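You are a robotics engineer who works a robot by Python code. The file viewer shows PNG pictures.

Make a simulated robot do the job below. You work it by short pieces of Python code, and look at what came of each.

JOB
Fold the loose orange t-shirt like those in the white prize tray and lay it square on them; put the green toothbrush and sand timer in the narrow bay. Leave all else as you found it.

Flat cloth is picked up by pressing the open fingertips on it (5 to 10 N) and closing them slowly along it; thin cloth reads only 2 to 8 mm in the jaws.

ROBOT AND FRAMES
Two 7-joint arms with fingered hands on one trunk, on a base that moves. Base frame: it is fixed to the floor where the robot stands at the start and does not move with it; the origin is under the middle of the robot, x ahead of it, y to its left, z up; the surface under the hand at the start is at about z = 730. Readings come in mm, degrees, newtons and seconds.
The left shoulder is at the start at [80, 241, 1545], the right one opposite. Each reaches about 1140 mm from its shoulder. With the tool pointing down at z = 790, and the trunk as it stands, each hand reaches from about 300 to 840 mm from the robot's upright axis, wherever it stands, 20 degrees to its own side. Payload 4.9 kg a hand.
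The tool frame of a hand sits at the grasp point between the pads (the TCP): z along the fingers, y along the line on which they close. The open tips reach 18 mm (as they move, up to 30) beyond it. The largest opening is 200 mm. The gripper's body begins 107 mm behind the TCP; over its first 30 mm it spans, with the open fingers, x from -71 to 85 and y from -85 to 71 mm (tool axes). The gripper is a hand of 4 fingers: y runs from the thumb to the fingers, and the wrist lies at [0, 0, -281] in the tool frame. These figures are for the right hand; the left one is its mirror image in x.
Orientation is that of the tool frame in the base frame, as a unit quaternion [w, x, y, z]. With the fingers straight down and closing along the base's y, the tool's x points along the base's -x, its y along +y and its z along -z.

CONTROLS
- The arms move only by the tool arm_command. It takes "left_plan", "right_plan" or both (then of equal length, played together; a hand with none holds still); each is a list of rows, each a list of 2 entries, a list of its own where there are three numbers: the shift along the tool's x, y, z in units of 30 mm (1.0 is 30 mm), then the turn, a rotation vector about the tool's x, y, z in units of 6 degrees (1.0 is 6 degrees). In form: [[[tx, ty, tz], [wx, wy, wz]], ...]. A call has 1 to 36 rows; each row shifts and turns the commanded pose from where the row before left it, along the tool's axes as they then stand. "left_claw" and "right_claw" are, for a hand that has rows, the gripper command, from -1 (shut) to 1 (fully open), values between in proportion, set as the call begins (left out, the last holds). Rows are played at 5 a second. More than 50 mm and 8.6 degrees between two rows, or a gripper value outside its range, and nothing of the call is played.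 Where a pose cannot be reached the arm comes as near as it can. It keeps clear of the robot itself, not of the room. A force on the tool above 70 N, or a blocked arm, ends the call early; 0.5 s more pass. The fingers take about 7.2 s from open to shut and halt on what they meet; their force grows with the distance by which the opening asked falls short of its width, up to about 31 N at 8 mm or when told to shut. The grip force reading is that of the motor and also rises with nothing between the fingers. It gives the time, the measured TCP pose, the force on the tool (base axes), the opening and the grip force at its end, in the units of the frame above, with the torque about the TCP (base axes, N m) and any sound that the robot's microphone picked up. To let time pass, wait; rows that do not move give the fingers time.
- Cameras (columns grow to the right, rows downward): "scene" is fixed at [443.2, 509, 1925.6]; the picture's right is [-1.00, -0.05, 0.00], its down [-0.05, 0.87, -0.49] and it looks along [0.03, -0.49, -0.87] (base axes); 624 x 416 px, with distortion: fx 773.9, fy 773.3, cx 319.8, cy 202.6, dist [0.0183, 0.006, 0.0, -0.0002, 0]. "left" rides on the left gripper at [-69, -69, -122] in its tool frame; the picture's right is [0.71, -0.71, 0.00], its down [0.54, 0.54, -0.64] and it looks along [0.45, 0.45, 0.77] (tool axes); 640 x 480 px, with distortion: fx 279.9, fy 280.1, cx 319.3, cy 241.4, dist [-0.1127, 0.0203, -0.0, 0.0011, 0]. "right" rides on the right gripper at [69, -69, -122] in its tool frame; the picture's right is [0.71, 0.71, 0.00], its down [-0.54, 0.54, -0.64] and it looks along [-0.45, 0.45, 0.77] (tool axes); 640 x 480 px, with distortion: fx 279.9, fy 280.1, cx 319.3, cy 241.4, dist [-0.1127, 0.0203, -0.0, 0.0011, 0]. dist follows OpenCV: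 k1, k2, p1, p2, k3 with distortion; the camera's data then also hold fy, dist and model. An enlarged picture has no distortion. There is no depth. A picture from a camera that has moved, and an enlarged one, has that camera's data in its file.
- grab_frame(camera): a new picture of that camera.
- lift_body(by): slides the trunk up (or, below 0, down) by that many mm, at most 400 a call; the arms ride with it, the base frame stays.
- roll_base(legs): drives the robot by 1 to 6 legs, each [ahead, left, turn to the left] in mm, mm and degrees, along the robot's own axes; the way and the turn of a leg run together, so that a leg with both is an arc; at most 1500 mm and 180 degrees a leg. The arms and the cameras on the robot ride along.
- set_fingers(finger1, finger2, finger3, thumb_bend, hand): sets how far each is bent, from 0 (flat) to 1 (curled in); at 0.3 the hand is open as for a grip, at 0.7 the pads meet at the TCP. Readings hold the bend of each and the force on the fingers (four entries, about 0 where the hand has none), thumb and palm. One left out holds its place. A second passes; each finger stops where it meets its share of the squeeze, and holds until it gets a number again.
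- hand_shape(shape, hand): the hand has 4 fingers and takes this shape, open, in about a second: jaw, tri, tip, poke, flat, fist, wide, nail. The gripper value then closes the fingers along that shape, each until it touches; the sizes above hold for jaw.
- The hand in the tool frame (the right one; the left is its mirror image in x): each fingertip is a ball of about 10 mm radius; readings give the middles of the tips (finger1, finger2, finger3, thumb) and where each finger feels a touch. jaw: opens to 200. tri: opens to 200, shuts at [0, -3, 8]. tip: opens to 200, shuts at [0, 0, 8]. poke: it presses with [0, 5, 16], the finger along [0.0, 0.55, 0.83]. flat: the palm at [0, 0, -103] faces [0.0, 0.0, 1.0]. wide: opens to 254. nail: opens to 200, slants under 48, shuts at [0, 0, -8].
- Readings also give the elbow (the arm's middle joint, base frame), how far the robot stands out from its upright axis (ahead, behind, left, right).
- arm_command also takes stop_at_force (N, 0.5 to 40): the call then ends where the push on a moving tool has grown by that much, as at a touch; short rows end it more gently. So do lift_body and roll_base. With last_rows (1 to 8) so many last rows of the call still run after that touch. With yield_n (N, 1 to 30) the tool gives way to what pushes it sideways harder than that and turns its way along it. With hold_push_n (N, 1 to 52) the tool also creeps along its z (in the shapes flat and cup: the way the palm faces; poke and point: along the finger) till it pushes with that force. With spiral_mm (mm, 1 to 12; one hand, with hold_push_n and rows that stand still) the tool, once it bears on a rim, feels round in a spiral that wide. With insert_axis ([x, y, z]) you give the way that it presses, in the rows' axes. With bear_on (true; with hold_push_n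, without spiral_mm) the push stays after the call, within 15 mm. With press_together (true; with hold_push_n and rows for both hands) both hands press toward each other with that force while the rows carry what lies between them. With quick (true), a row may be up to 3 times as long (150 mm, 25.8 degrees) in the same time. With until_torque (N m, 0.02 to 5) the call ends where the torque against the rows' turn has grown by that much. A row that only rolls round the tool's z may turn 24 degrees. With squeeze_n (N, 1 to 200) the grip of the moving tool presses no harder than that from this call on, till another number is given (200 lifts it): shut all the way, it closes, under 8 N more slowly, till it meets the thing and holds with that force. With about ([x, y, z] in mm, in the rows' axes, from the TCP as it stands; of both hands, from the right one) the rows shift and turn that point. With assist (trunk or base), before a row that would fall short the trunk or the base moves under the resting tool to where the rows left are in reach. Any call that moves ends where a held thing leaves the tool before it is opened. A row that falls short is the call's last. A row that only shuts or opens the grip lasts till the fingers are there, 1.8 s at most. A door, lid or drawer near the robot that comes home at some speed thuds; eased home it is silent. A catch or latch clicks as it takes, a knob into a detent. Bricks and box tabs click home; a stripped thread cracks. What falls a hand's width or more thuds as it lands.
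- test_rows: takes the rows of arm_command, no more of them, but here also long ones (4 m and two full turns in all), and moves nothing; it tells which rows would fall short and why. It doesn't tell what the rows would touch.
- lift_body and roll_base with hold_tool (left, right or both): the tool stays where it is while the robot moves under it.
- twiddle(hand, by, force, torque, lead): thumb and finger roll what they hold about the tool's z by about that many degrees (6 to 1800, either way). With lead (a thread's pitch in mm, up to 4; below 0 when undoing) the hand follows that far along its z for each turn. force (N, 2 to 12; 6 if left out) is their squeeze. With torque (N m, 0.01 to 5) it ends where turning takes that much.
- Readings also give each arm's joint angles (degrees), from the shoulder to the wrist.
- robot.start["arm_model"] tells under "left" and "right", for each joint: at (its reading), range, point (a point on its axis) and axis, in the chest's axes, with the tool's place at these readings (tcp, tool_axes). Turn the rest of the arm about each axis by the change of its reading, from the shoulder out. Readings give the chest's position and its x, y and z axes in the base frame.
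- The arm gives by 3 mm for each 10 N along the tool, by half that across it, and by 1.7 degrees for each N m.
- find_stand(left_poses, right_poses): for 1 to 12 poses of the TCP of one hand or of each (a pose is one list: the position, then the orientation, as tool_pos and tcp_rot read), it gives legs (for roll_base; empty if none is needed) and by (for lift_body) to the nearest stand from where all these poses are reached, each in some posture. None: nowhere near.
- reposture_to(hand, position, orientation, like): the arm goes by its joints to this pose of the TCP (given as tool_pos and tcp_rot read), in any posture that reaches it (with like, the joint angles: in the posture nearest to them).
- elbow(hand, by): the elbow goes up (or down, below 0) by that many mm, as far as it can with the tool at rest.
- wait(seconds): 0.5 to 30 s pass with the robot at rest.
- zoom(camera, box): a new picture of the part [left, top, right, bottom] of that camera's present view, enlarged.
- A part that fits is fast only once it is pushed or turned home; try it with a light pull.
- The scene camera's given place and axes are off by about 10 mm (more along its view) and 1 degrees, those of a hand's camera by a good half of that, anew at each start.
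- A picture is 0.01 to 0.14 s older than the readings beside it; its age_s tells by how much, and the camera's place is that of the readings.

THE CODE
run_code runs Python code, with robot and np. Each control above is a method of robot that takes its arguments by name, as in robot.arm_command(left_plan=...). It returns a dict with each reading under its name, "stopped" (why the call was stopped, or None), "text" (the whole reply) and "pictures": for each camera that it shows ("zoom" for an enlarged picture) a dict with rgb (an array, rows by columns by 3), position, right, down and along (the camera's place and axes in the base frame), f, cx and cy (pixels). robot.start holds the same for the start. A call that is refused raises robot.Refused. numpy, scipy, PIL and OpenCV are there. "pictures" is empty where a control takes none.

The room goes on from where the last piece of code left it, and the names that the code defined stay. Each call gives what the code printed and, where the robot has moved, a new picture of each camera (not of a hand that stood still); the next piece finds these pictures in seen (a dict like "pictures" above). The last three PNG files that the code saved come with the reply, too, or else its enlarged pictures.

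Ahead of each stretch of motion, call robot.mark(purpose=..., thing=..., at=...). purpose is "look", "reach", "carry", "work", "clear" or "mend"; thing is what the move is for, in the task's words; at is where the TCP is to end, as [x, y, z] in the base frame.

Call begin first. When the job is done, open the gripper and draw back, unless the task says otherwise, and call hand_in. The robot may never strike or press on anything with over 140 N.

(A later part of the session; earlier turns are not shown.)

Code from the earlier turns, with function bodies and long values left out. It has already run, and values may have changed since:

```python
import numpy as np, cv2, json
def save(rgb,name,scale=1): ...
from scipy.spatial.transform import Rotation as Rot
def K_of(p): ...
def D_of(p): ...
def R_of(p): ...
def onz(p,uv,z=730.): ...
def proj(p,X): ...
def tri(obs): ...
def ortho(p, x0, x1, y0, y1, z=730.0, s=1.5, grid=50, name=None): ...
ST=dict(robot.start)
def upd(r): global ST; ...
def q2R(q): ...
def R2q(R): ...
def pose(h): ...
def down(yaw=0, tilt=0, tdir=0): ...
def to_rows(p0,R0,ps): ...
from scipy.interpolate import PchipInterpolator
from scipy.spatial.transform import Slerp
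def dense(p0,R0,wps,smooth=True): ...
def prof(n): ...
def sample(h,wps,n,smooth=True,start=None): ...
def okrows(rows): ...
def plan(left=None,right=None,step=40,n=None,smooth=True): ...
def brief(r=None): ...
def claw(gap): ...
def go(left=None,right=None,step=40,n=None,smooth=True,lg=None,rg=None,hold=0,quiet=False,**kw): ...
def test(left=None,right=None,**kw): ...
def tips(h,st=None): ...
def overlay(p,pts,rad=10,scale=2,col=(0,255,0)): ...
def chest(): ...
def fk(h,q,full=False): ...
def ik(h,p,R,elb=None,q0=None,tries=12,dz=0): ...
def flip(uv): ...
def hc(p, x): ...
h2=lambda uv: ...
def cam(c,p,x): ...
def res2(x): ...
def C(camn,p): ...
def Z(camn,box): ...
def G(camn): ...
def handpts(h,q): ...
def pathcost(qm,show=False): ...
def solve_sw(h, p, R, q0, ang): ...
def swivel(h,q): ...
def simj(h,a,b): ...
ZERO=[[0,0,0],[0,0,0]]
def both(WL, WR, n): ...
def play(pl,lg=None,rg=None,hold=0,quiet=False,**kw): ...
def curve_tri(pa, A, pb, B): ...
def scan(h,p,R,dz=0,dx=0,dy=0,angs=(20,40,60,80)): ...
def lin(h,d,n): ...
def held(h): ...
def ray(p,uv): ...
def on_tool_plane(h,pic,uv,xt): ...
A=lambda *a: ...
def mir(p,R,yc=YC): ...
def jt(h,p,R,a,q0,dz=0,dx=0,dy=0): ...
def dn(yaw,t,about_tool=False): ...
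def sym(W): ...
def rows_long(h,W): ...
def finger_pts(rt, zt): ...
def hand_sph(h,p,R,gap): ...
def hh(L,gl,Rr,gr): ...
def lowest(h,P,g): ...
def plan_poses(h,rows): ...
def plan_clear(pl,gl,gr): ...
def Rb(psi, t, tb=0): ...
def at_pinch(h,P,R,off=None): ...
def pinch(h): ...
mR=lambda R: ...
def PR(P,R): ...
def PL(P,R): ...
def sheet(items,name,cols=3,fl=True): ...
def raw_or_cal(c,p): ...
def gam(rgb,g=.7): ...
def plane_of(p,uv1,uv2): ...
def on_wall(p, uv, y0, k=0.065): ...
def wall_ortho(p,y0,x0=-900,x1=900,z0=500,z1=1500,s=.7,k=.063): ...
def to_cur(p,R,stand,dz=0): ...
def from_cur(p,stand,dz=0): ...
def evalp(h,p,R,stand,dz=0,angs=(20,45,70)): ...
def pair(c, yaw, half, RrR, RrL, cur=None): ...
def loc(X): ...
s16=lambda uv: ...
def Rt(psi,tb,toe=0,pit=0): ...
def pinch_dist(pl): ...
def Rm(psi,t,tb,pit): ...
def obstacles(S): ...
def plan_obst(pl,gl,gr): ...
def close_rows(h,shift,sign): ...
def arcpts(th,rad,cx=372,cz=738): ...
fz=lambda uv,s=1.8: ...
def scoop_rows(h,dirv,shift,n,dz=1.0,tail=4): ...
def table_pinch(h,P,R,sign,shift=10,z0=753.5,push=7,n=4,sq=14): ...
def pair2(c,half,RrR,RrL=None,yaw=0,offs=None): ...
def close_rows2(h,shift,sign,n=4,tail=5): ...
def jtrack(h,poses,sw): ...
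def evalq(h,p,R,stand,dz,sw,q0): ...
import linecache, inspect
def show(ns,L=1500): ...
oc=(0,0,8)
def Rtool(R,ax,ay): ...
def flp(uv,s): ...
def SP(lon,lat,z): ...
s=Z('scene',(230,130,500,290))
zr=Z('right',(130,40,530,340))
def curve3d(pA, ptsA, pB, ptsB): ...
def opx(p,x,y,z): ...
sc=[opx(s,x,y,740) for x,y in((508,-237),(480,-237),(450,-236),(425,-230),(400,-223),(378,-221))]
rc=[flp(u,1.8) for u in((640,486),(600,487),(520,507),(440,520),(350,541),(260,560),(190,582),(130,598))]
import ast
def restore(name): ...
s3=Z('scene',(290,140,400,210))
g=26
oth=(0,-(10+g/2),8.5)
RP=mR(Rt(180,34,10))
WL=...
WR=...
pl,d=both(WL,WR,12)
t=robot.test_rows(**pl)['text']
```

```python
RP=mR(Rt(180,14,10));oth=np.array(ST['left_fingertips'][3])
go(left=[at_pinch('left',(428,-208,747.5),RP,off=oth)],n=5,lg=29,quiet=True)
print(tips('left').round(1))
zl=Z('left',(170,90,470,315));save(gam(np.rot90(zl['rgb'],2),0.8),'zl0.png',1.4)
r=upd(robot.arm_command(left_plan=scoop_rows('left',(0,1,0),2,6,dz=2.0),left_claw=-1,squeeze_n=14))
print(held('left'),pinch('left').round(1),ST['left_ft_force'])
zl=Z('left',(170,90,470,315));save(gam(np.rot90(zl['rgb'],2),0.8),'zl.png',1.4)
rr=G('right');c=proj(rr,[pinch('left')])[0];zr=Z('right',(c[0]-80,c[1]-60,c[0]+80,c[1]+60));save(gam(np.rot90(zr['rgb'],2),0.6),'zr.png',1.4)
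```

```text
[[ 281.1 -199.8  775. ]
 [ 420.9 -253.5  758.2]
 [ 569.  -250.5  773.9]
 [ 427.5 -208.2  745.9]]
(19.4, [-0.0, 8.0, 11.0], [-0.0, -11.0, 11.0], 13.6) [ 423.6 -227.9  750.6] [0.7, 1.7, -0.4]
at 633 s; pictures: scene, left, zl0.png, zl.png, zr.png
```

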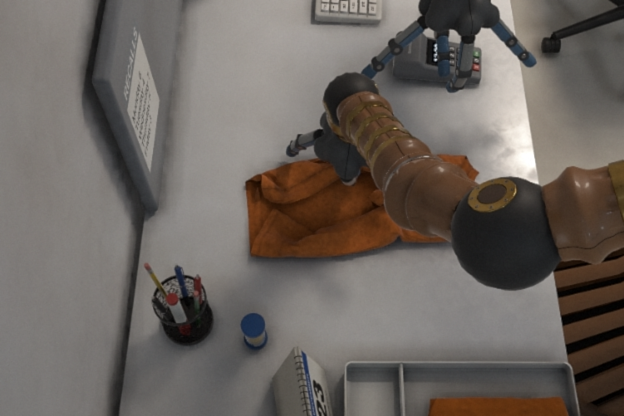

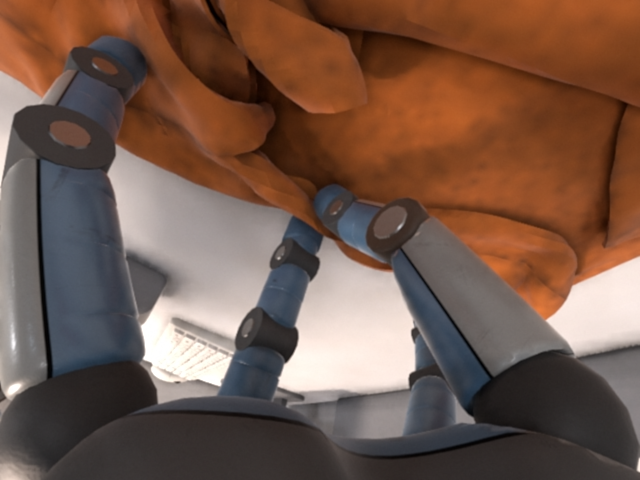

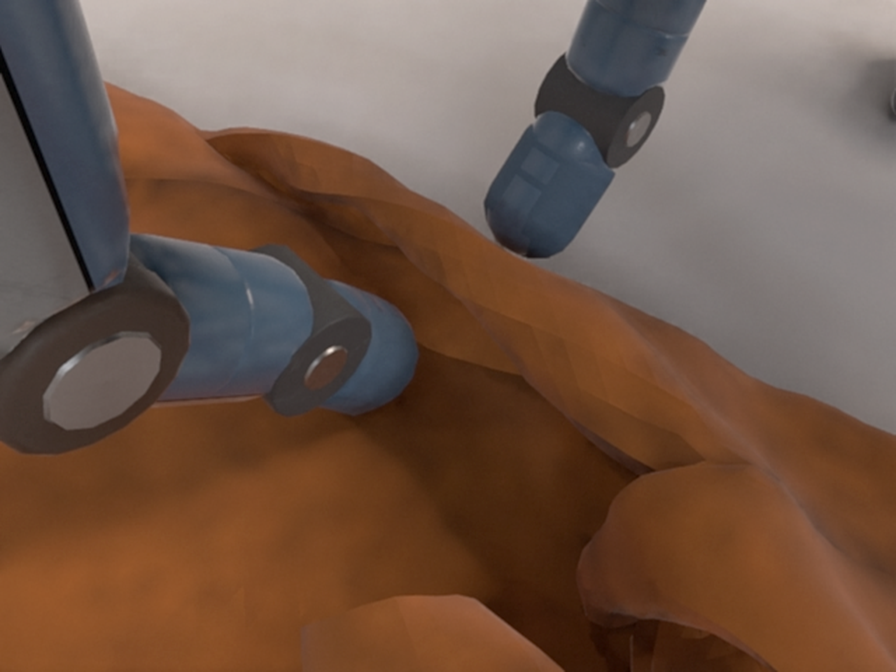

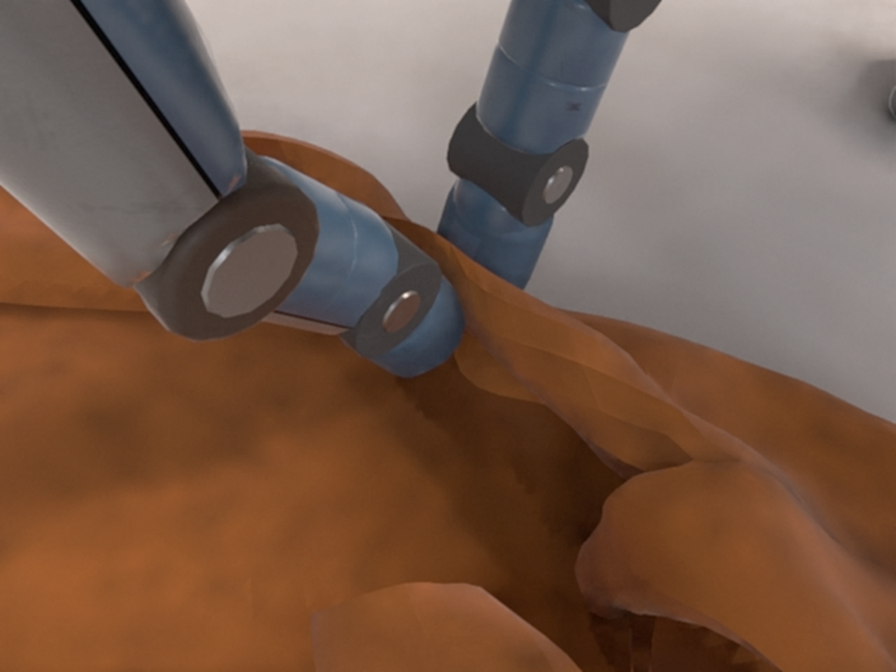

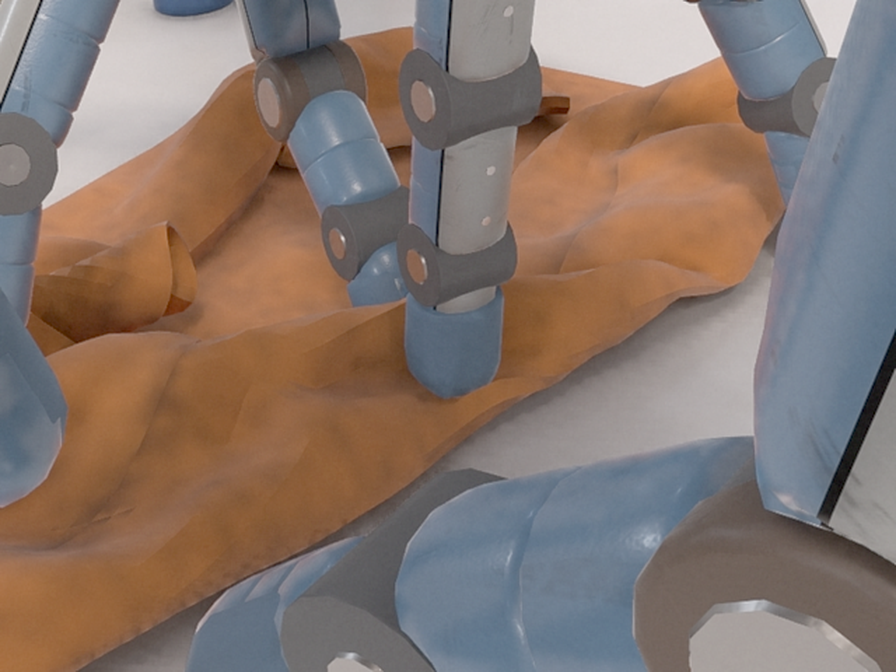

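```python
RP=mR(Rt(180,18,10))
W=[at_pinch('left',(425,-222,763),mR(Rt(180,15,10))),at_pinch('left',(427,-207,765),mR(Rt(180,17,10))),at_pinch('left',(429,-194,752),RP)]
robot.mark(purpose='work',thing='right side flap of the orange t-shirt',at=W[-1][0].round().tolist())
go(left=W,n=7,quiet=True);print(held('left'))
rr=G('right');save(gam(ortho(rr,190,640,-300,-20,z=738,s=2.5,grid=20),0.7),'o2.png')
c=proj(rr,[pinch('left')])[0];zr=Z('right',(c[0]-130,c[1]-90,c[0]+130,c[1]+90));save(gam(np.rot90(zr['rgb'],2),0.6),'zr.png',1.6)
s=Z('scene',(230,130,500,290));save(gam(ortho(s,160,660,-340,0,z=740,s=2.4,grid=50),0.65),'o.png')
```

```text
(19.4, [-0.0, 8.0, 11.0], [-0.0, -11.0, 11.0], 14.5)
at 636 s; pictures: scene, left, o2.png, zr.png, o.png
```

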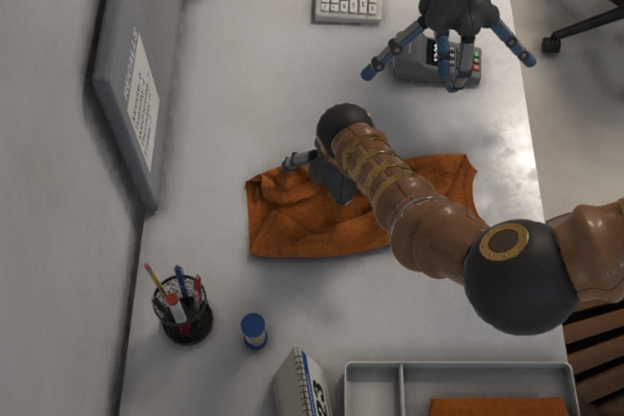

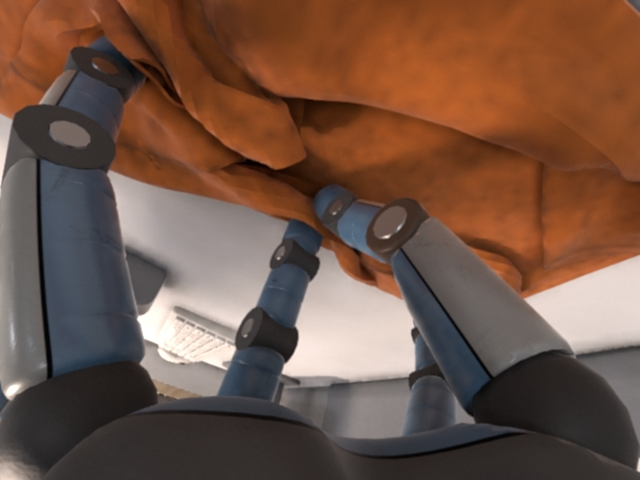

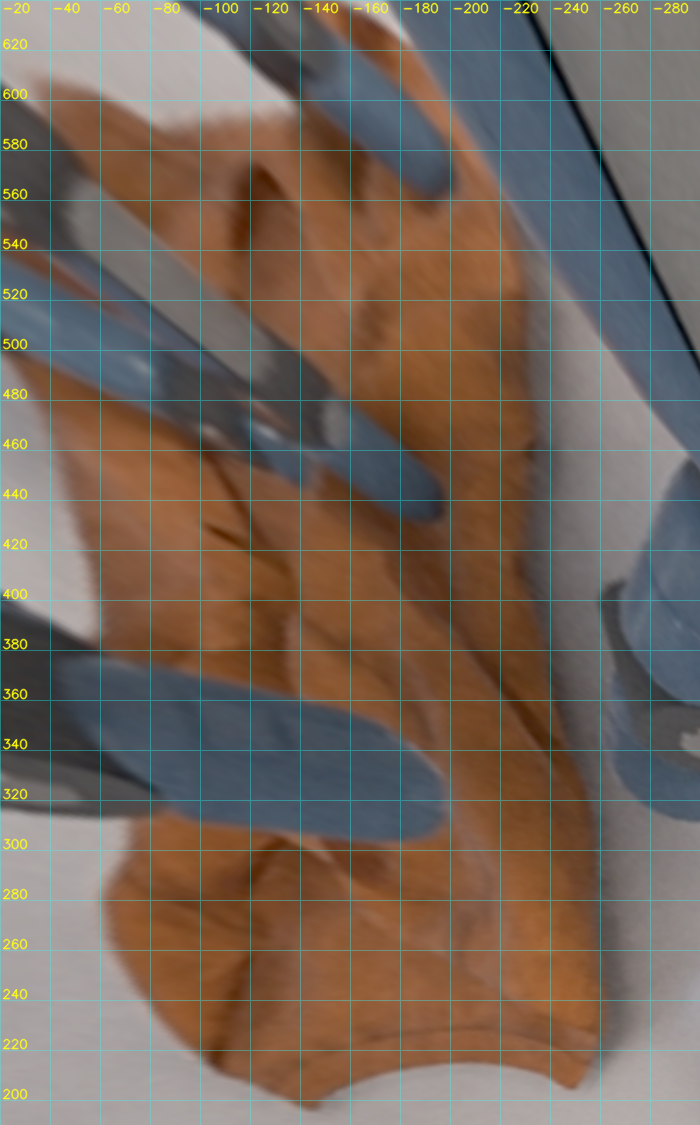

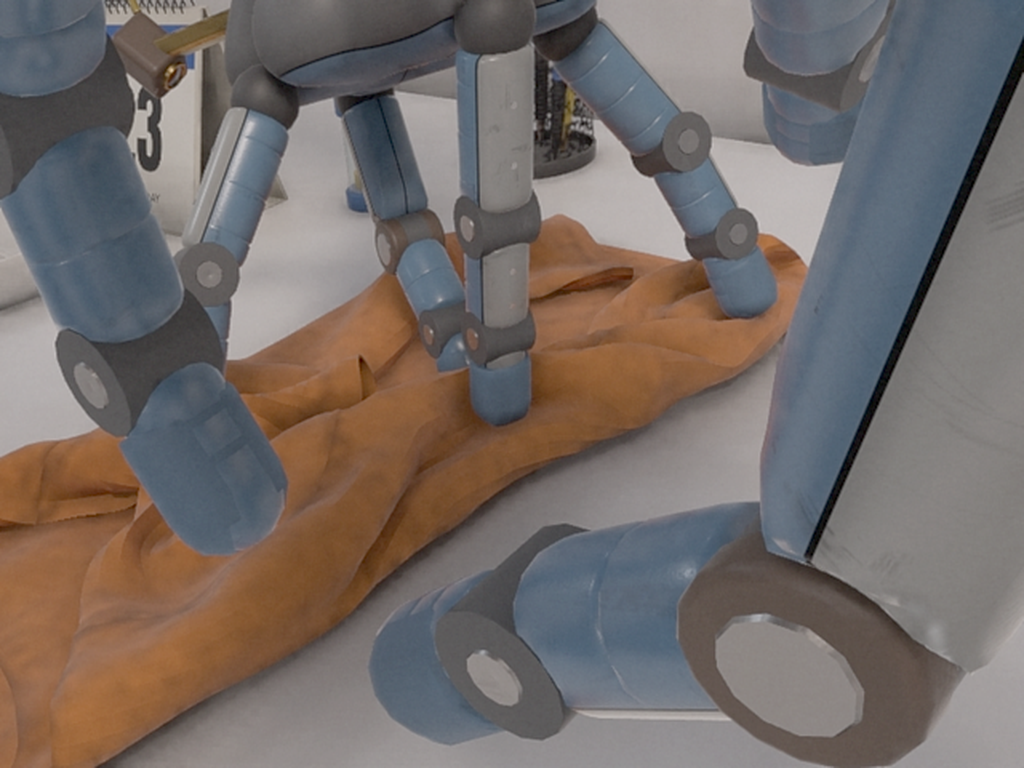

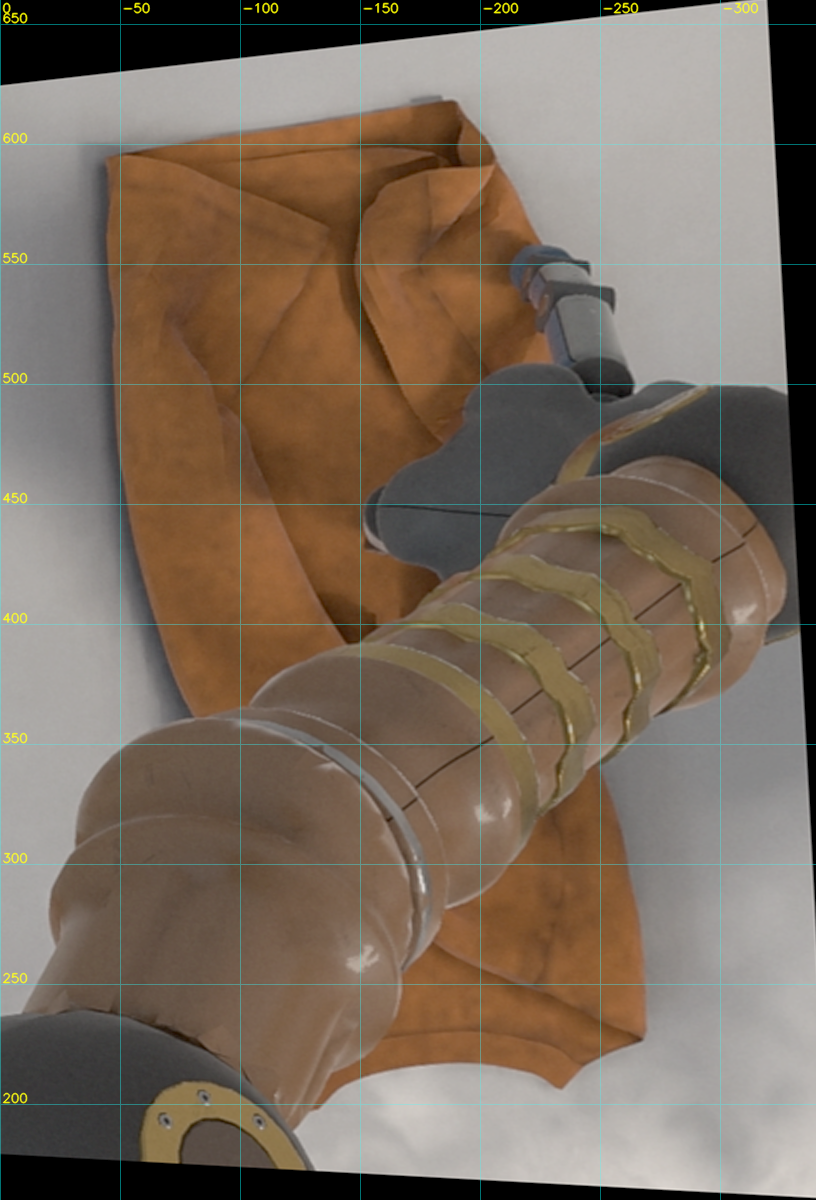

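```python
p,R=pose('left');u=-R.apply([0,1,0]);u[2]=0;u/=np.linalg.norm(u)
RH=mR(Rb(165,0,12))
ps=[(p+u*2.5*(i+1)+A(0,0,.7*(i+1)),R) for i in range(4)]+[(p+u*12+A(0,0,14),R),(p+u*12+A(0,0,34),R)]
P1=ps[-1][0];tgt=at_pinch('left',(255,-70,808),RH,off=oc)[0]
way=PchipInterpolator([0,.15,.55,1],np.array([P1,P1+A(-18,12,20),(P1+tgt)/2+A(0,0,26),tgt]))
sl=Slerp([0,1],Rot.concatenate([R,RH]))
ps+=[(way(t_),sl(t_)) for t_ in [.1,.23,.38,.53,.68,.82,.94,1]]
pr,Rr=pose('right');er=at_pinch('right',(255,-285,808),Rb(193,0,12),off=oc)
slr=Slerp([0,1],Rot.concatenate([Rr,er[1]]))
fr=[0]*7+[.08,.25,.45,.65,.83,.96,1]
pl={'left_plan':to_rows(p,R,ps),'right_plan':to_rows(pr,Rr,[(pr+(er[0]-pr)*f,slr(f)) for f in fr])}
print(okrows(pl['left_plan']),min(plan_clear(pl,25,26)),plan_obst(pl,25,26))
t=robot.test_rows(**pl)['text'];print(t)
if t.startswith('every row') and min(plan_clear(pl,25,26))[0]>10:
    robot.mark(purpose='reach',thing='shoulder corners of the orange t-shirt',at=[255,-177,808])
    play(pl,lg=25)
    rr=G('right');l=G('left')
    save(gam(ortho(l,170,400,-200,-30,z=738,s=4.5,grid=20),0.9),'o1.png')
    save(gam(ortho(rr,170,400,-320,-150,z=738,s=4.5,grid=20),0.7),'o2.png')
    s=Z('scene',(230,130,500,290));save(gam(ortho(s,160,660,-340,0,z=740,s=2.4,grid=50),0.65),'o.png')
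```

```text
True (87, 'f2', 's-') {'left': {'table': 9}, 'right': {'term': 55, 'table': 62}}
every row is in reach
left fingertips at the last pose, as now bent (base frame): [[144.0, -100.0, 816.0], [257.0, -79.0, 806.0], [367.0, -41.0, 804.0], [252.0, -61.0, 803.0]]
right fingertips at the last pose, as now bent (base frame): [[113.0, -321.0, 821.0], [250.0, -263.0, 812.0], [398.0, -257.0, 835.0], [260.0, -307.0, 803.0]]
left p [254.2 -68.5 816.6] z [ 0.   -0.2  -0.98] y [ 0.26 -0.94  0.2 ] F [1.1, 0.7, 0.6] gap 25.9 grip 0.0 J [42.7, 72.6, -129.6, 116.4, 53.8, -53.9, 13.3] elb [203.0, 354.0, 1286.0]
right p [ 255.6 -285.8  815.4] z [-0.    0.21 -0.98] y [-0.22  0.95  0.2 ] F [0.2, -0.5, 0.6] gap 26.6 grip 0.2 J [54.6, 69.2, -128.4, 117.3, 54.5, -57.8, -26.8] elb [138.0, -704.0, 1262.0]
t 639.6 stopped None chest [-200.4, -148.9, 1444.7]
  > left joints allow a turn about the tool's z of: [210.0, -210.0]
  > right joints allow a turn about the tool's z of: [240.0, -170.0]
at 640 s; pictures: scene, right, left, o1.png, o2.png, o.png
```

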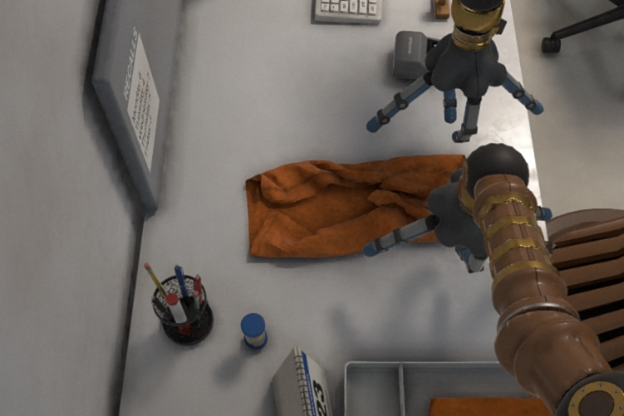

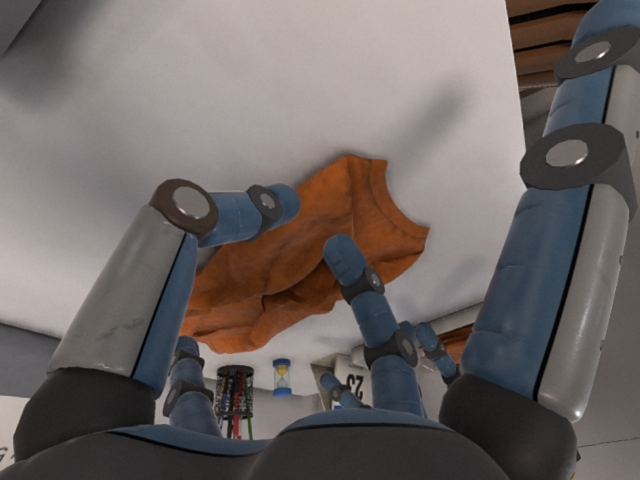

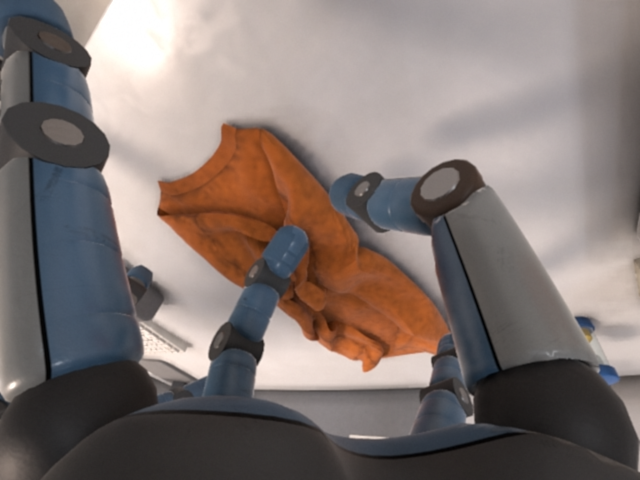

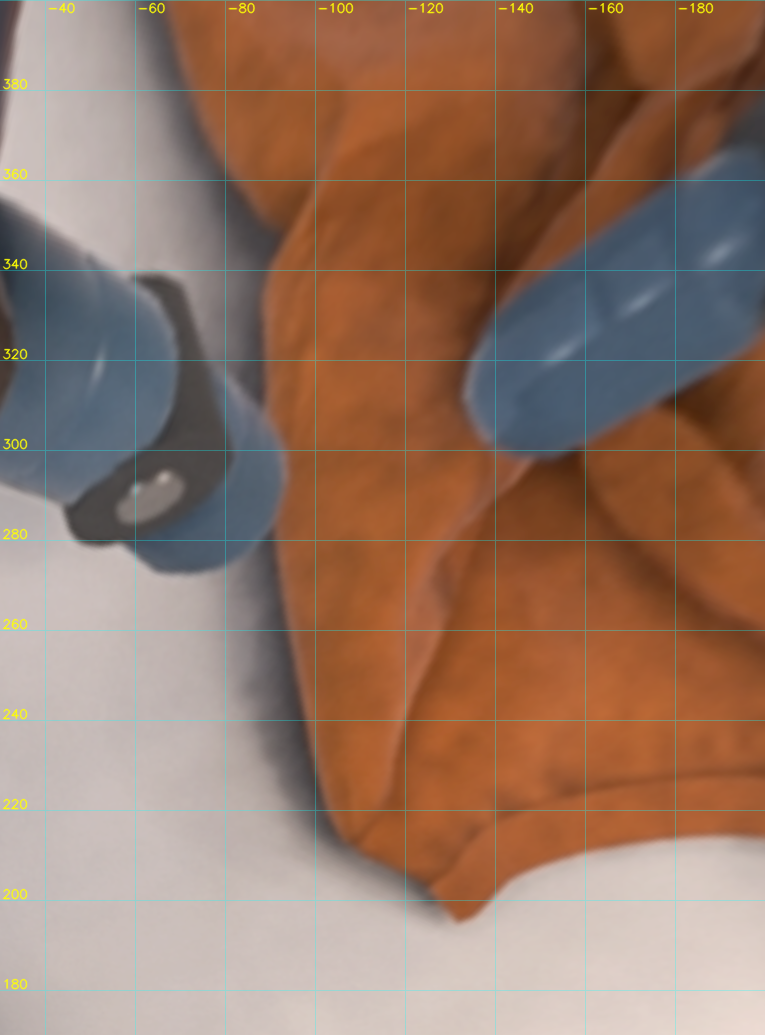

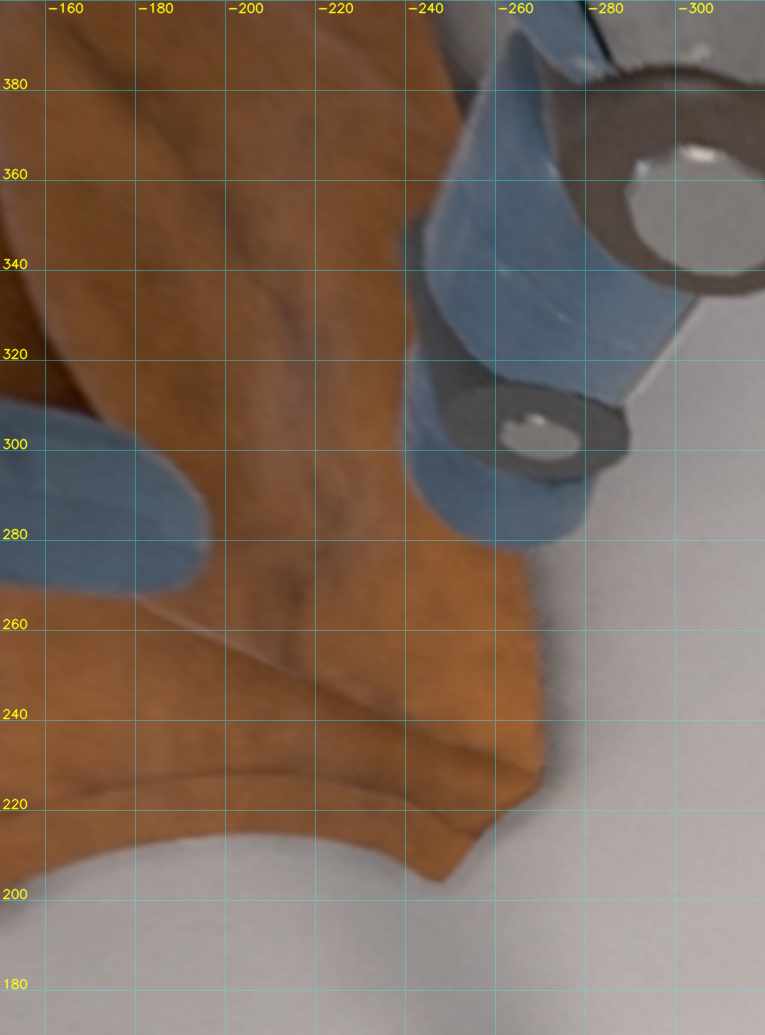

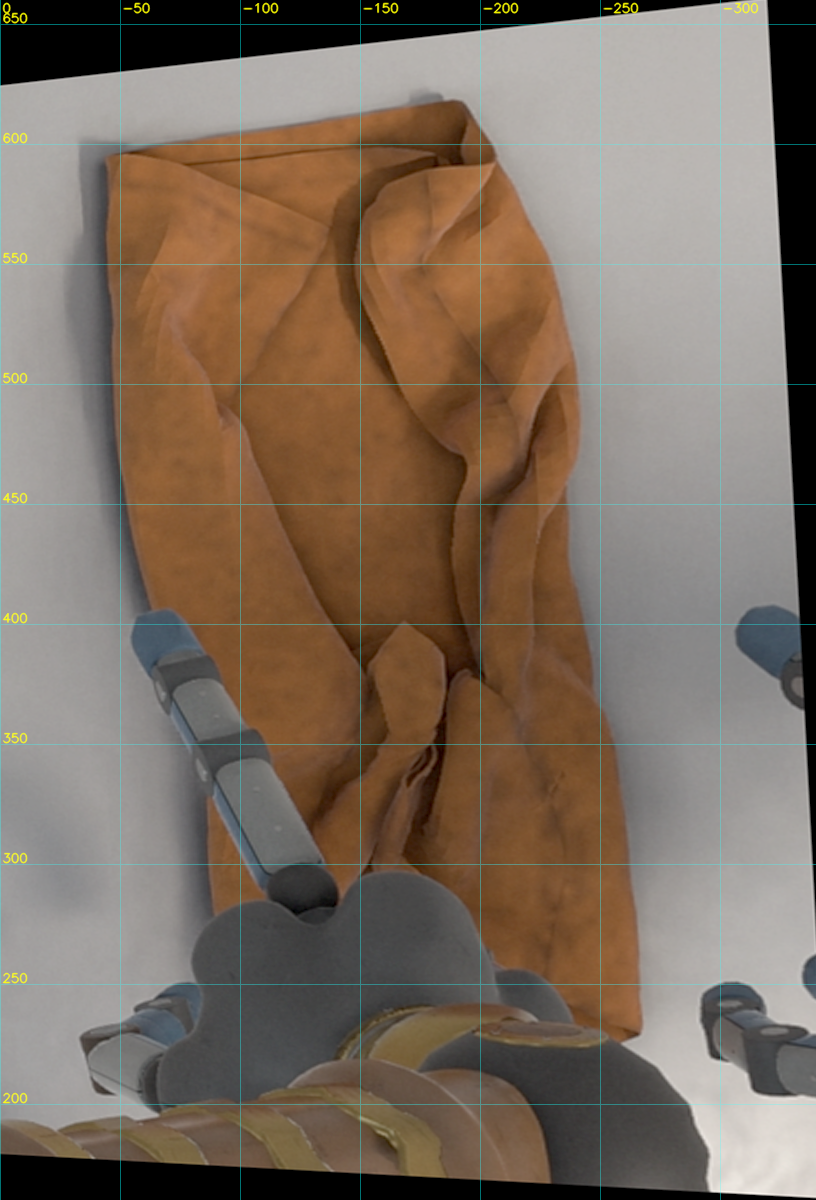

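```python
for pl_,pr_ in((165,191),(165,180),(165,172),(160,175),(155,180)):
    o=[]
    for tb in(3,6):
        RL_=mR(Rm(pl_,0,tb,-2.5));RR_=Rm(pr_,0,tb,-2.5)
        a=hh(at_pinch('left',(246,-107,742),RL_,off=oc),26,at_pinch('right',(258,-260,742),RR_,off=oc),26)
        b=hh(at_pinch('left',(247,-113,742),RL_,off=oc),2,at_pinch('right',(258,-254,742),RR_,off=oc),2)
        P=at_pinch('right',(258,-254,742),RR_,off=oc);Q=at_pinch('left',(247,-113,742),RL_,off=oc)
        o.append((tb,a[0],b[0],[(P[0]+P[1].apply([s_*115,0,2])).round().tolist() for s_ in(1,-1)],(Q[0]+Q[1].apply([115,0,2])).round().tolist()))
    print(pl_,pr_,o)
```

```text
165 191 [(3, 12, 15, [[145.0, -276.0, 742.0], [370.0, -232.0, 754.0]], [358.0, -83.0, 751.0]), (6, 18, 21, [[145.0, -276.0, 741.0], [370.0, -233.0, 755.0]], [358.0, -83.0, 750.0])]
165 180 [(3, 7, 12, [[143.0, -254.0, 743.0], [373.0, -254.0, 753.0]], [358.0, -83.0, 751.0]), (6, 14, 18, [[143.0, -255.0, 743.0], [373.0, -255.0, 753.0]], [358.0, -83.0, 750.0])]
165 172 [(3, 8, 12, [[144.0, -238.0, 744.0], [372.0, -270.0, 752.0]], [358.0, -83.0, 751.0]), (6, 15, 19, [[144.0, -239.0, 745.0], [372.0, -271.0, 751.0]], [358.0, -83.0, 750.0])]
160 175 [(3, 9, 13, [[143.0, -244.0, 744.0], [372.0, -264.0, 752.0]], [355.0, -73.0, 751.0]), (6, 16, 20, [[143.0, -245.0, 744.0], [372.0, -265.0, 752.0]], [355.0, -73.0, 749.0])]
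155 180 [(3, 14, 16, [[143.0, -254.0, 743.0], [373.0, -254.0, 753.0]], [351.0, -64.0, 750.0]), (6, 20, 23, [[143.0, -255.0, 743.0], [373.0, -255.0, 753.0]], [351.0, -64.0, 747.0])]
at 640 s; pictures: none, as the robot has not moved
```

```python
RLp=mR(Rm(160,0,4,-1.5));RRp=Rm(175,0,4,-1.5)
WL=[at_pinch('left',(250,-98,778),mR(Rm(161,0,6,-1)),off=oc),at_pinch('left',(249,-105,746),RLp,off=oc)]
WR=[at_pinch('right',(257,-266,778),Rm(179,0,6,-1),off=oc),at_pinch('right',(258,-261,746),RRp,off=oc)]
pl,d=both(WL,WR,7)
print(min(plan_clear(pl,26,26)),plan_obst(pl,26,26))
robot.mark(purpose='reach',thing='shoulder corners of the orange t-shirt',at=[253,-183,750])
play(pl,quiet=True)
r=upd(robot.arm_command(left_plan=[ZERO]*5,right_plan=[ZERO]*5,hold_push_n=7))
print(ST['left_ft_force'],ST['right_ft_force'],tips('left').round(1).tolist(),tips('right').round(1).tolist())
zl=Z('left',(170,90,470,315));save(gam(np.rot90(zl['rgb'],2),0.9),'zl.png',1.4)
zr=Z('right',(170,90,470,315));save(gam(np.rot90(zr['rgb'],2),0.7),'zr.png',1.4)
```

```text
(15, 'f2', 'f2') {'left': {'table': 3}, 'right': {'table': 3}}
[0.0, 1.9, 7.1] [-0.9, -1.9, 6.1] [[116.5, -150.7, 759.0], [256.8, -126.1, 744.2], [386.1, -54.3, 762.8], [241.6, -85.4, 740.6]] [[112.2, -250.0, 759.8], [260.1, -238.4, 743.4], [402.9, -274.8, 767.8], [256.2, -283.5, 740.8]]
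at 643 s; pictures: scene, right, left, zl.png, zr.png
```

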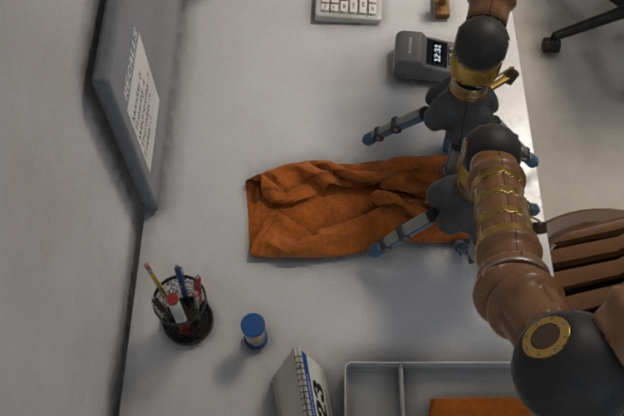

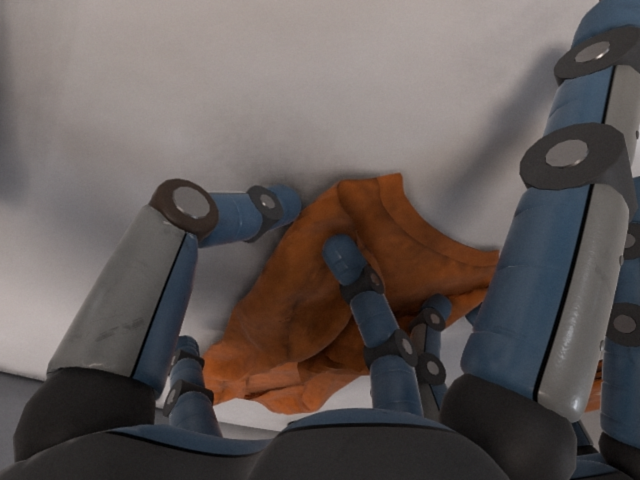

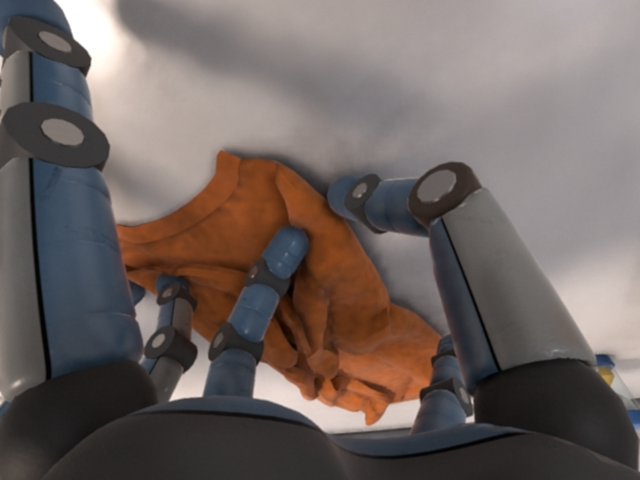

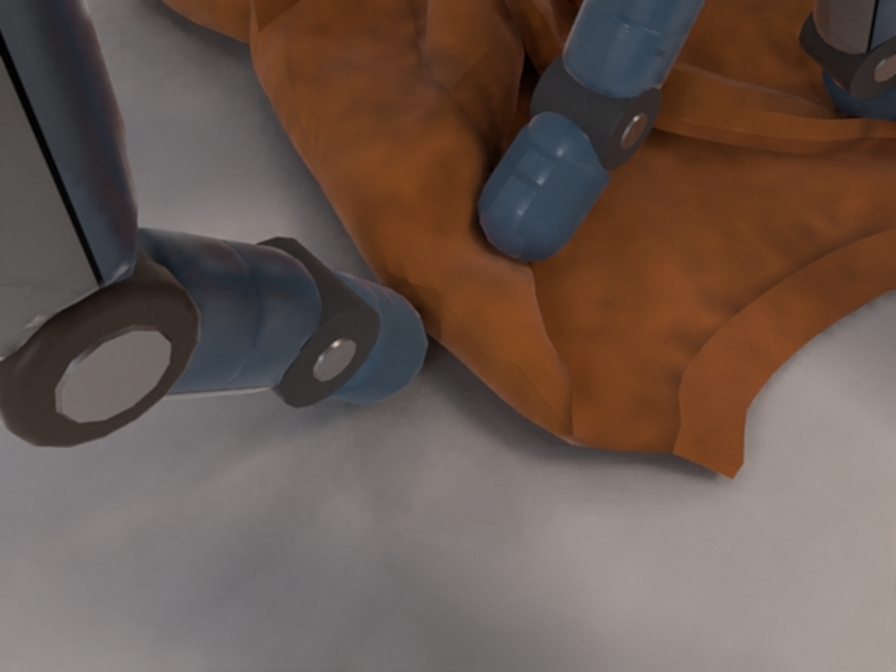

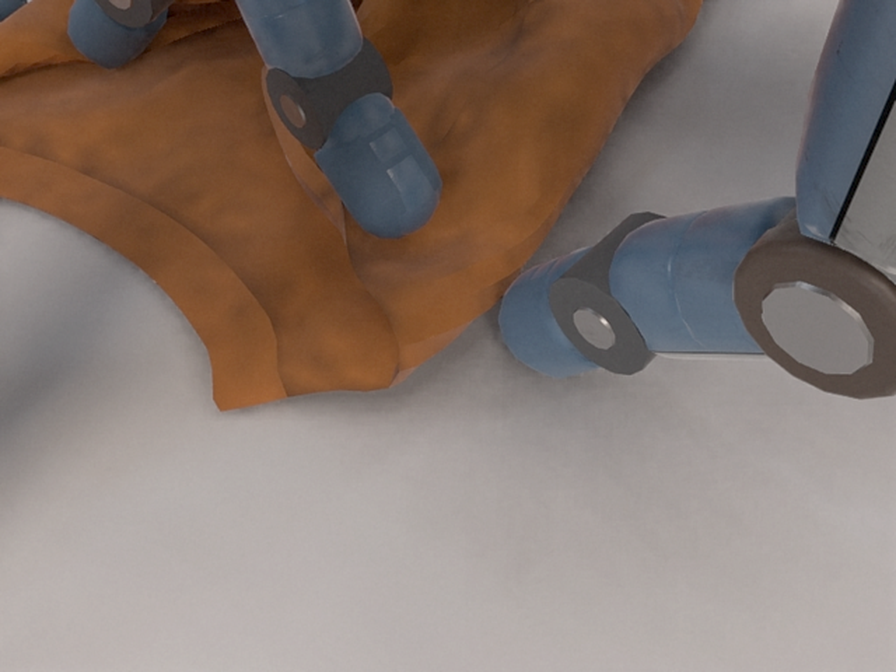

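```python
r=upd(robot.arm_command(left_plan=close_rows2('left',7,+1),right_plan=close_rows2('right',7,+1),left_claw=-1,right_claw=-1,hold_push_n=7,squeeze_n=14));brief(r)
print(held('left'),held('right'),pinch('left').round(1),pinch('right').round(1))
zl=Z('left',(170,90,470,315));save(gam(np.rot90(zl['rgb'],2),0.9),'zl.png',1.4)
zr=Z('right',(170,90,470,315));save(gam(np.rot90(zr['rgb'],2),0.7),'zr.png',1.4)
```

```text
left p [ 250.9 -112.8  750.1] z [ 0.02 -0.08 -1.  ] y [ 0.34 -0.94  0.08] F [0.5, -0.3, 5.8] gap 0.6 grip 13.7 J [32.3, 64.2, -128.6, 106.3, 48.9, -60.9, 22.6] elb [222.0, 275.0, 1228.0]
right p [ 258.1 -254.5  750.7] z [ 0.03  0.07 -1.  ] y [0.08 0.99 0.07] F [-0.9, 0.7, 5.4] gap 0.0 grip 14.0 J [48.8, 58.2, -127.0, 109.0, 44.3, -67.6, -6.1] elb [141.0, -643.0, 1189.0]
t 645.3 stopped None chest [-201.0, -148.9, 1445.0]
  > left joints allow a turn about the tool's z of: [220.0, -200.0]
  > right joints allow a turn about the tool's z of: [220.0, -190.0]
(21.3, [-0.0, 12.0, 8.0], [1.0, -9.0, 8.0], 13.7) (19.2, [-0.0, 13.0, 7.0], [-0.0, -6.0, 9.0], 14.0) [ 251.8 -114.8  742.2] [ 258.9 -250.1  743.1]
at 645 s; pictures: scene, right, left, zl.png, zr.png
```

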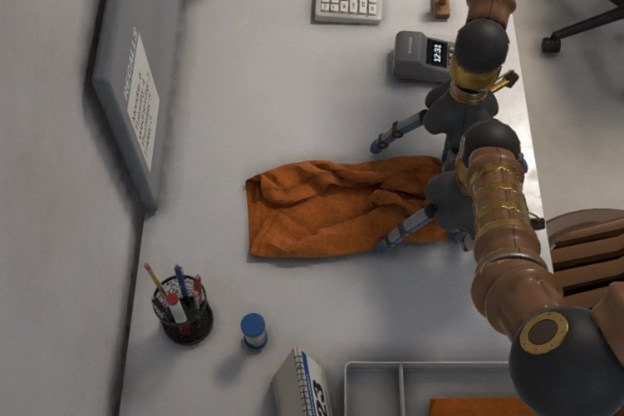

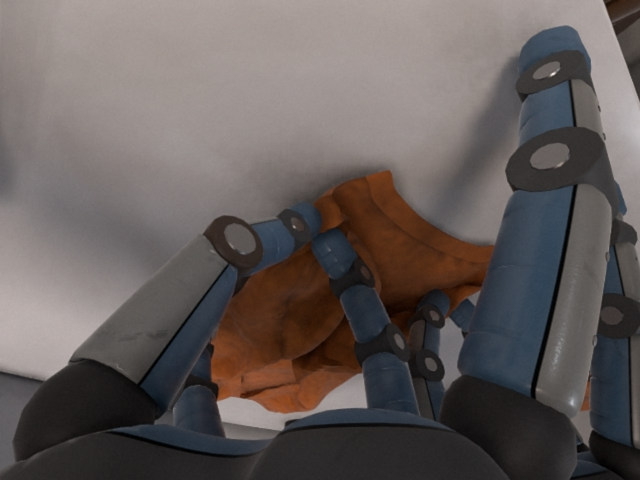

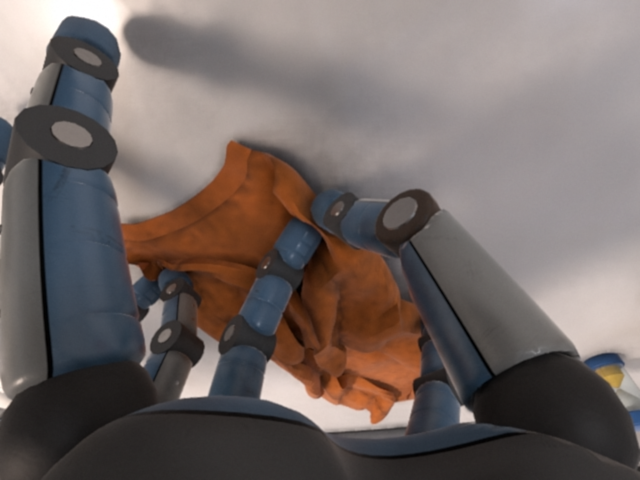

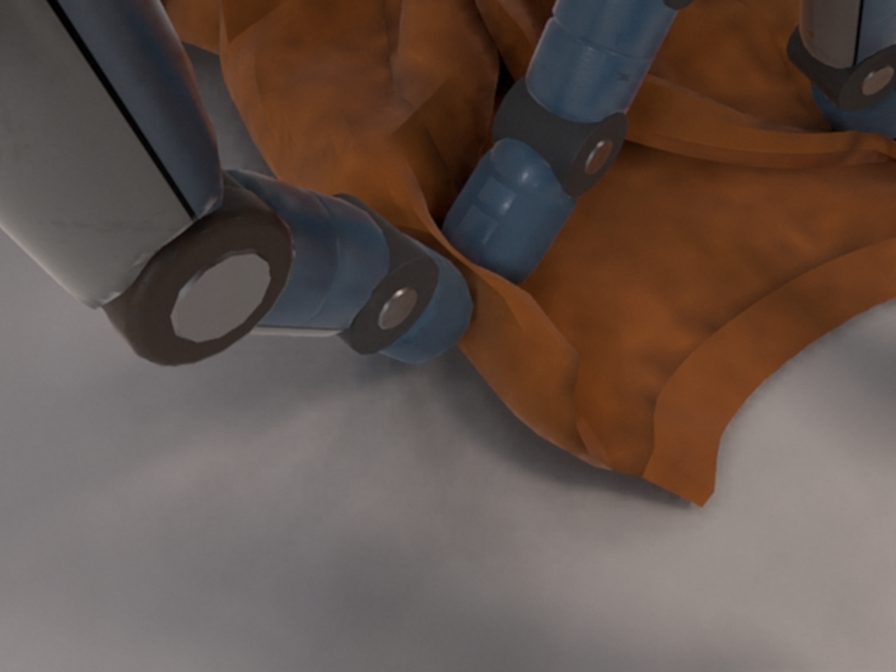

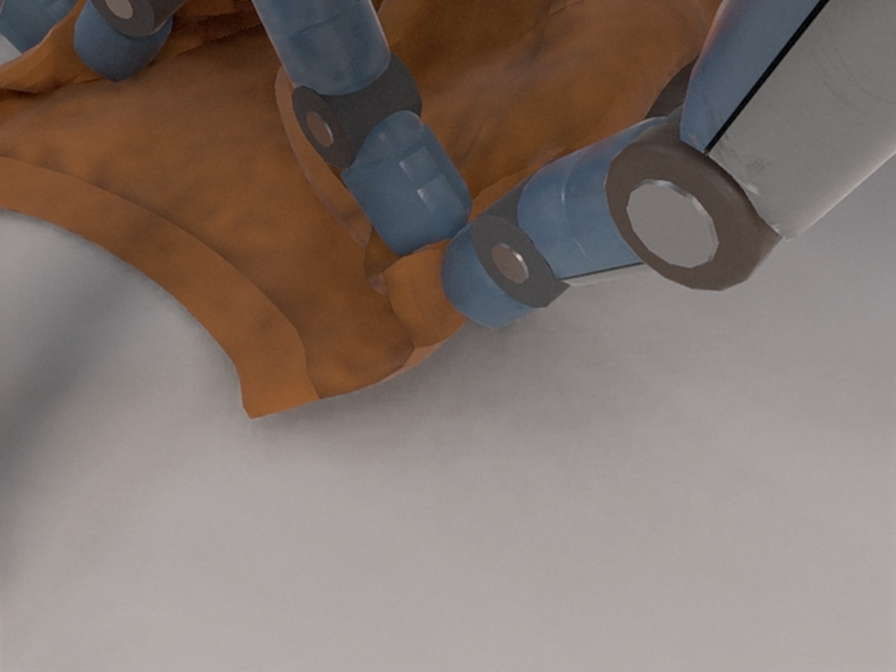

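```python
def yax(x): return -171+(x-205)*.108
def P2(x,z,half,RrR,RrL=None,dy=0): return pair2((x,yax(x)+dy,z),half,RrR,RrL,yaw=5)
D=[pair2((246,-180,755),68,Rt(173,8),Rt(166,7),yaw=3.5),P2(222,765,68.5,Rt(173,12),Rt(170,10),dy=-2),P2(205,778,69,Rt(173,17),Rt(172,14))]
S1=[P2(204,810,70,Rt(171,28),Rt(171,20)),P2(222,850,70,Rt(160,42),Rt(160,30)),P2(263,886,70,Rt(140,56),Rt(140,47)),P2(317,903,70,Rt(112,65),Rt(112,61)),P2(372,906,70,Rt(84,66))]
S2=[P2(431,890,71,Rt(54,61)),P2(489,852,72,Rt(28,56)),P2(521,815,72,Rt(8,50)),P2(535,790,72,Rt(0,44))]
al=D+S1+S2
pl,d=both([w[0] for w in al],[w[1] for w in al],36)
print(len(pl['left_plan']),min(plan_clear(pl,0,0)),plan_obst(pl,0,0))
print(robot.test_rows(**{k:v[:36] for k,v in pl.items()})['text'])
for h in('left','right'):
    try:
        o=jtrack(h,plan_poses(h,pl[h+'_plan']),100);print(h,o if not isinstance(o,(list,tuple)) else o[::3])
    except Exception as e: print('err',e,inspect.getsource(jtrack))
```

```text
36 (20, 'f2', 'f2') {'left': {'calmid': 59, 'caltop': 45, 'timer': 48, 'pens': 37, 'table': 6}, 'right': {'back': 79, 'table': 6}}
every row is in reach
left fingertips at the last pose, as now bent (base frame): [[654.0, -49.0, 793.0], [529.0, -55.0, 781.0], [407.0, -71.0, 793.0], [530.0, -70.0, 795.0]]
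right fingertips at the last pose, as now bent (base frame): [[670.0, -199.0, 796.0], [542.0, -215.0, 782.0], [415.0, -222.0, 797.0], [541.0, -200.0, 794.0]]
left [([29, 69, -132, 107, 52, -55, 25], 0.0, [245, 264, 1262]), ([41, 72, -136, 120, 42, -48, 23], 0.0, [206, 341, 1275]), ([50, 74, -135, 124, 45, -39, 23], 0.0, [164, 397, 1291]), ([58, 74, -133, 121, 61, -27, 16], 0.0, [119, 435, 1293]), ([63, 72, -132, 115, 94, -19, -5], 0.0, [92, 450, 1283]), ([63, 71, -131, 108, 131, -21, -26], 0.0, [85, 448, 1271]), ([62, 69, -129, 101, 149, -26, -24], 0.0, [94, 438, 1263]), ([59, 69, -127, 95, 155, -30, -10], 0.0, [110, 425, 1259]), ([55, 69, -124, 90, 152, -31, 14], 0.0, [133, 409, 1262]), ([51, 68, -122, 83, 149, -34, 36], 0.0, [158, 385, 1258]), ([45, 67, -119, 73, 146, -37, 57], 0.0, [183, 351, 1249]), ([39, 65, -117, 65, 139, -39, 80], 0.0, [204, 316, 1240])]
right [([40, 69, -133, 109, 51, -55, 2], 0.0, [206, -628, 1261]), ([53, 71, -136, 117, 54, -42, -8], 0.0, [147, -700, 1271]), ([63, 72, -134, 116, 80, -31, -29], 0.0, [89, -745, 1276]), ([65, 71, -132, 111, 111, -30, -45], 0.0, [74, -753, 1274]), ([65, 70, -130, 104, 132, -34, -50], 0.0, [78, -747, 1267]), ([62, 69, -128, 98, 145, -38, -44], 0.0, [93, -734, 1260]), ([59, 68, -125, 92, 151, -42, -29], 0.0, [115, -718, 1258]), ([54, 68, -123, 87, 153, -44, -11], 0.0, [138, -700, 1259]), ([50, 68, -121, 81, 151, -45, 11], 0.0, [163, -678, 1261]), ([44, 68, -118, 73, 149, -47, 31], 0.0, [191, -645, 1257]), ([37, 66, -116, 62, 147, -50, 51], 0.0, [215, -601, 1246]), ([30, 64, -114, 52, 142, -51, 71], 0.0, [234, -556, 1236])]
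at 645 s; pictures: scene
```

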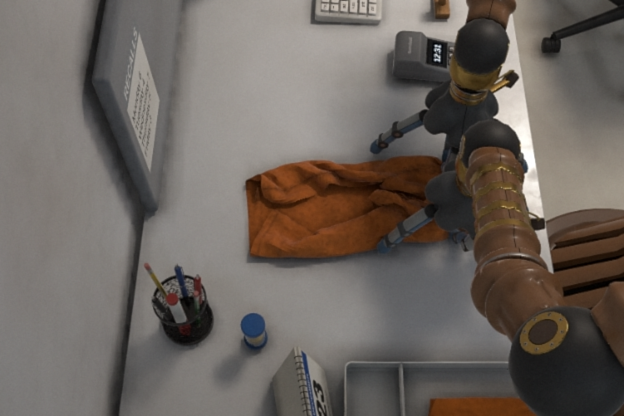

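```python
robot.mark(purpose='work',thing='collar half of the orange t-shirt',at=[535,-135,790])
pl,d=both([w[0] for w in D+S1[:1]],[w[1] for w in D+S1[:1]],9)
play(pl);print(held('left'),held('right'),pinch('left').round(),pinch('right').round())
rr=G('right');l=G('left')
s=Z('scene',(230,130,500,290));save(gam(ortho(s,160,660,-340,0,z=740,s=2.4,grid=50),0.65),'o.png')
save(gam(np.rot90(rr['rgb'],2),0.7),'r.png',1.6);save(gam(np.rot90(l['rgb'],2),0.9),'l.png',1.6)
print(swivel('left',np.array(ST['left_joint angles'])) if True else '')
```

```text
left p [197.3 -97.5 814.8] z [ 0.03 -0.33 -0.94] y [ 0.24 -0.91  0.33] F [0.0, 2.4, 0.2] gap 0.6 grip 14.3 J [47.2, 69.1, -134.5, 122.2, 42.2, -49.1, 18.3] elb [172.0, 372.0, 1258.0]
right p [ 210.4 -248.4  813.6] z [-0.04  0.46 -0.88] y [0.08 0.88 0.46] F [-3.1, -2.5, -0.5] gap 0.0 grip 14.3 J [65.6, 63.5, -131.5, 118.1, 60.1, -47.2, -23.5] elb [63.0, -729.0, 1221.0]
t 648.2 stopped None chest [-201.3, -148.7, 1444.5]
  > left joints allow a turn about the tool's z of: [220.0, -200.0]
  > right joints allow a turn about the tool's z of: [220.0, -180.0]
(19.4, [0.0, 10.0, 8.0], [1.0, -9.0, 8.0], 14.3) (19.2, [-0.0, 13.0, 7.0], [-0.0, -6.0, 9.0], 14.3) [ 198. -101.  807.] [ 211. -241.  808.]
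94.29688529414439
at 648 s; pictures: scene, right, left, o.png, r.png, l.png
```

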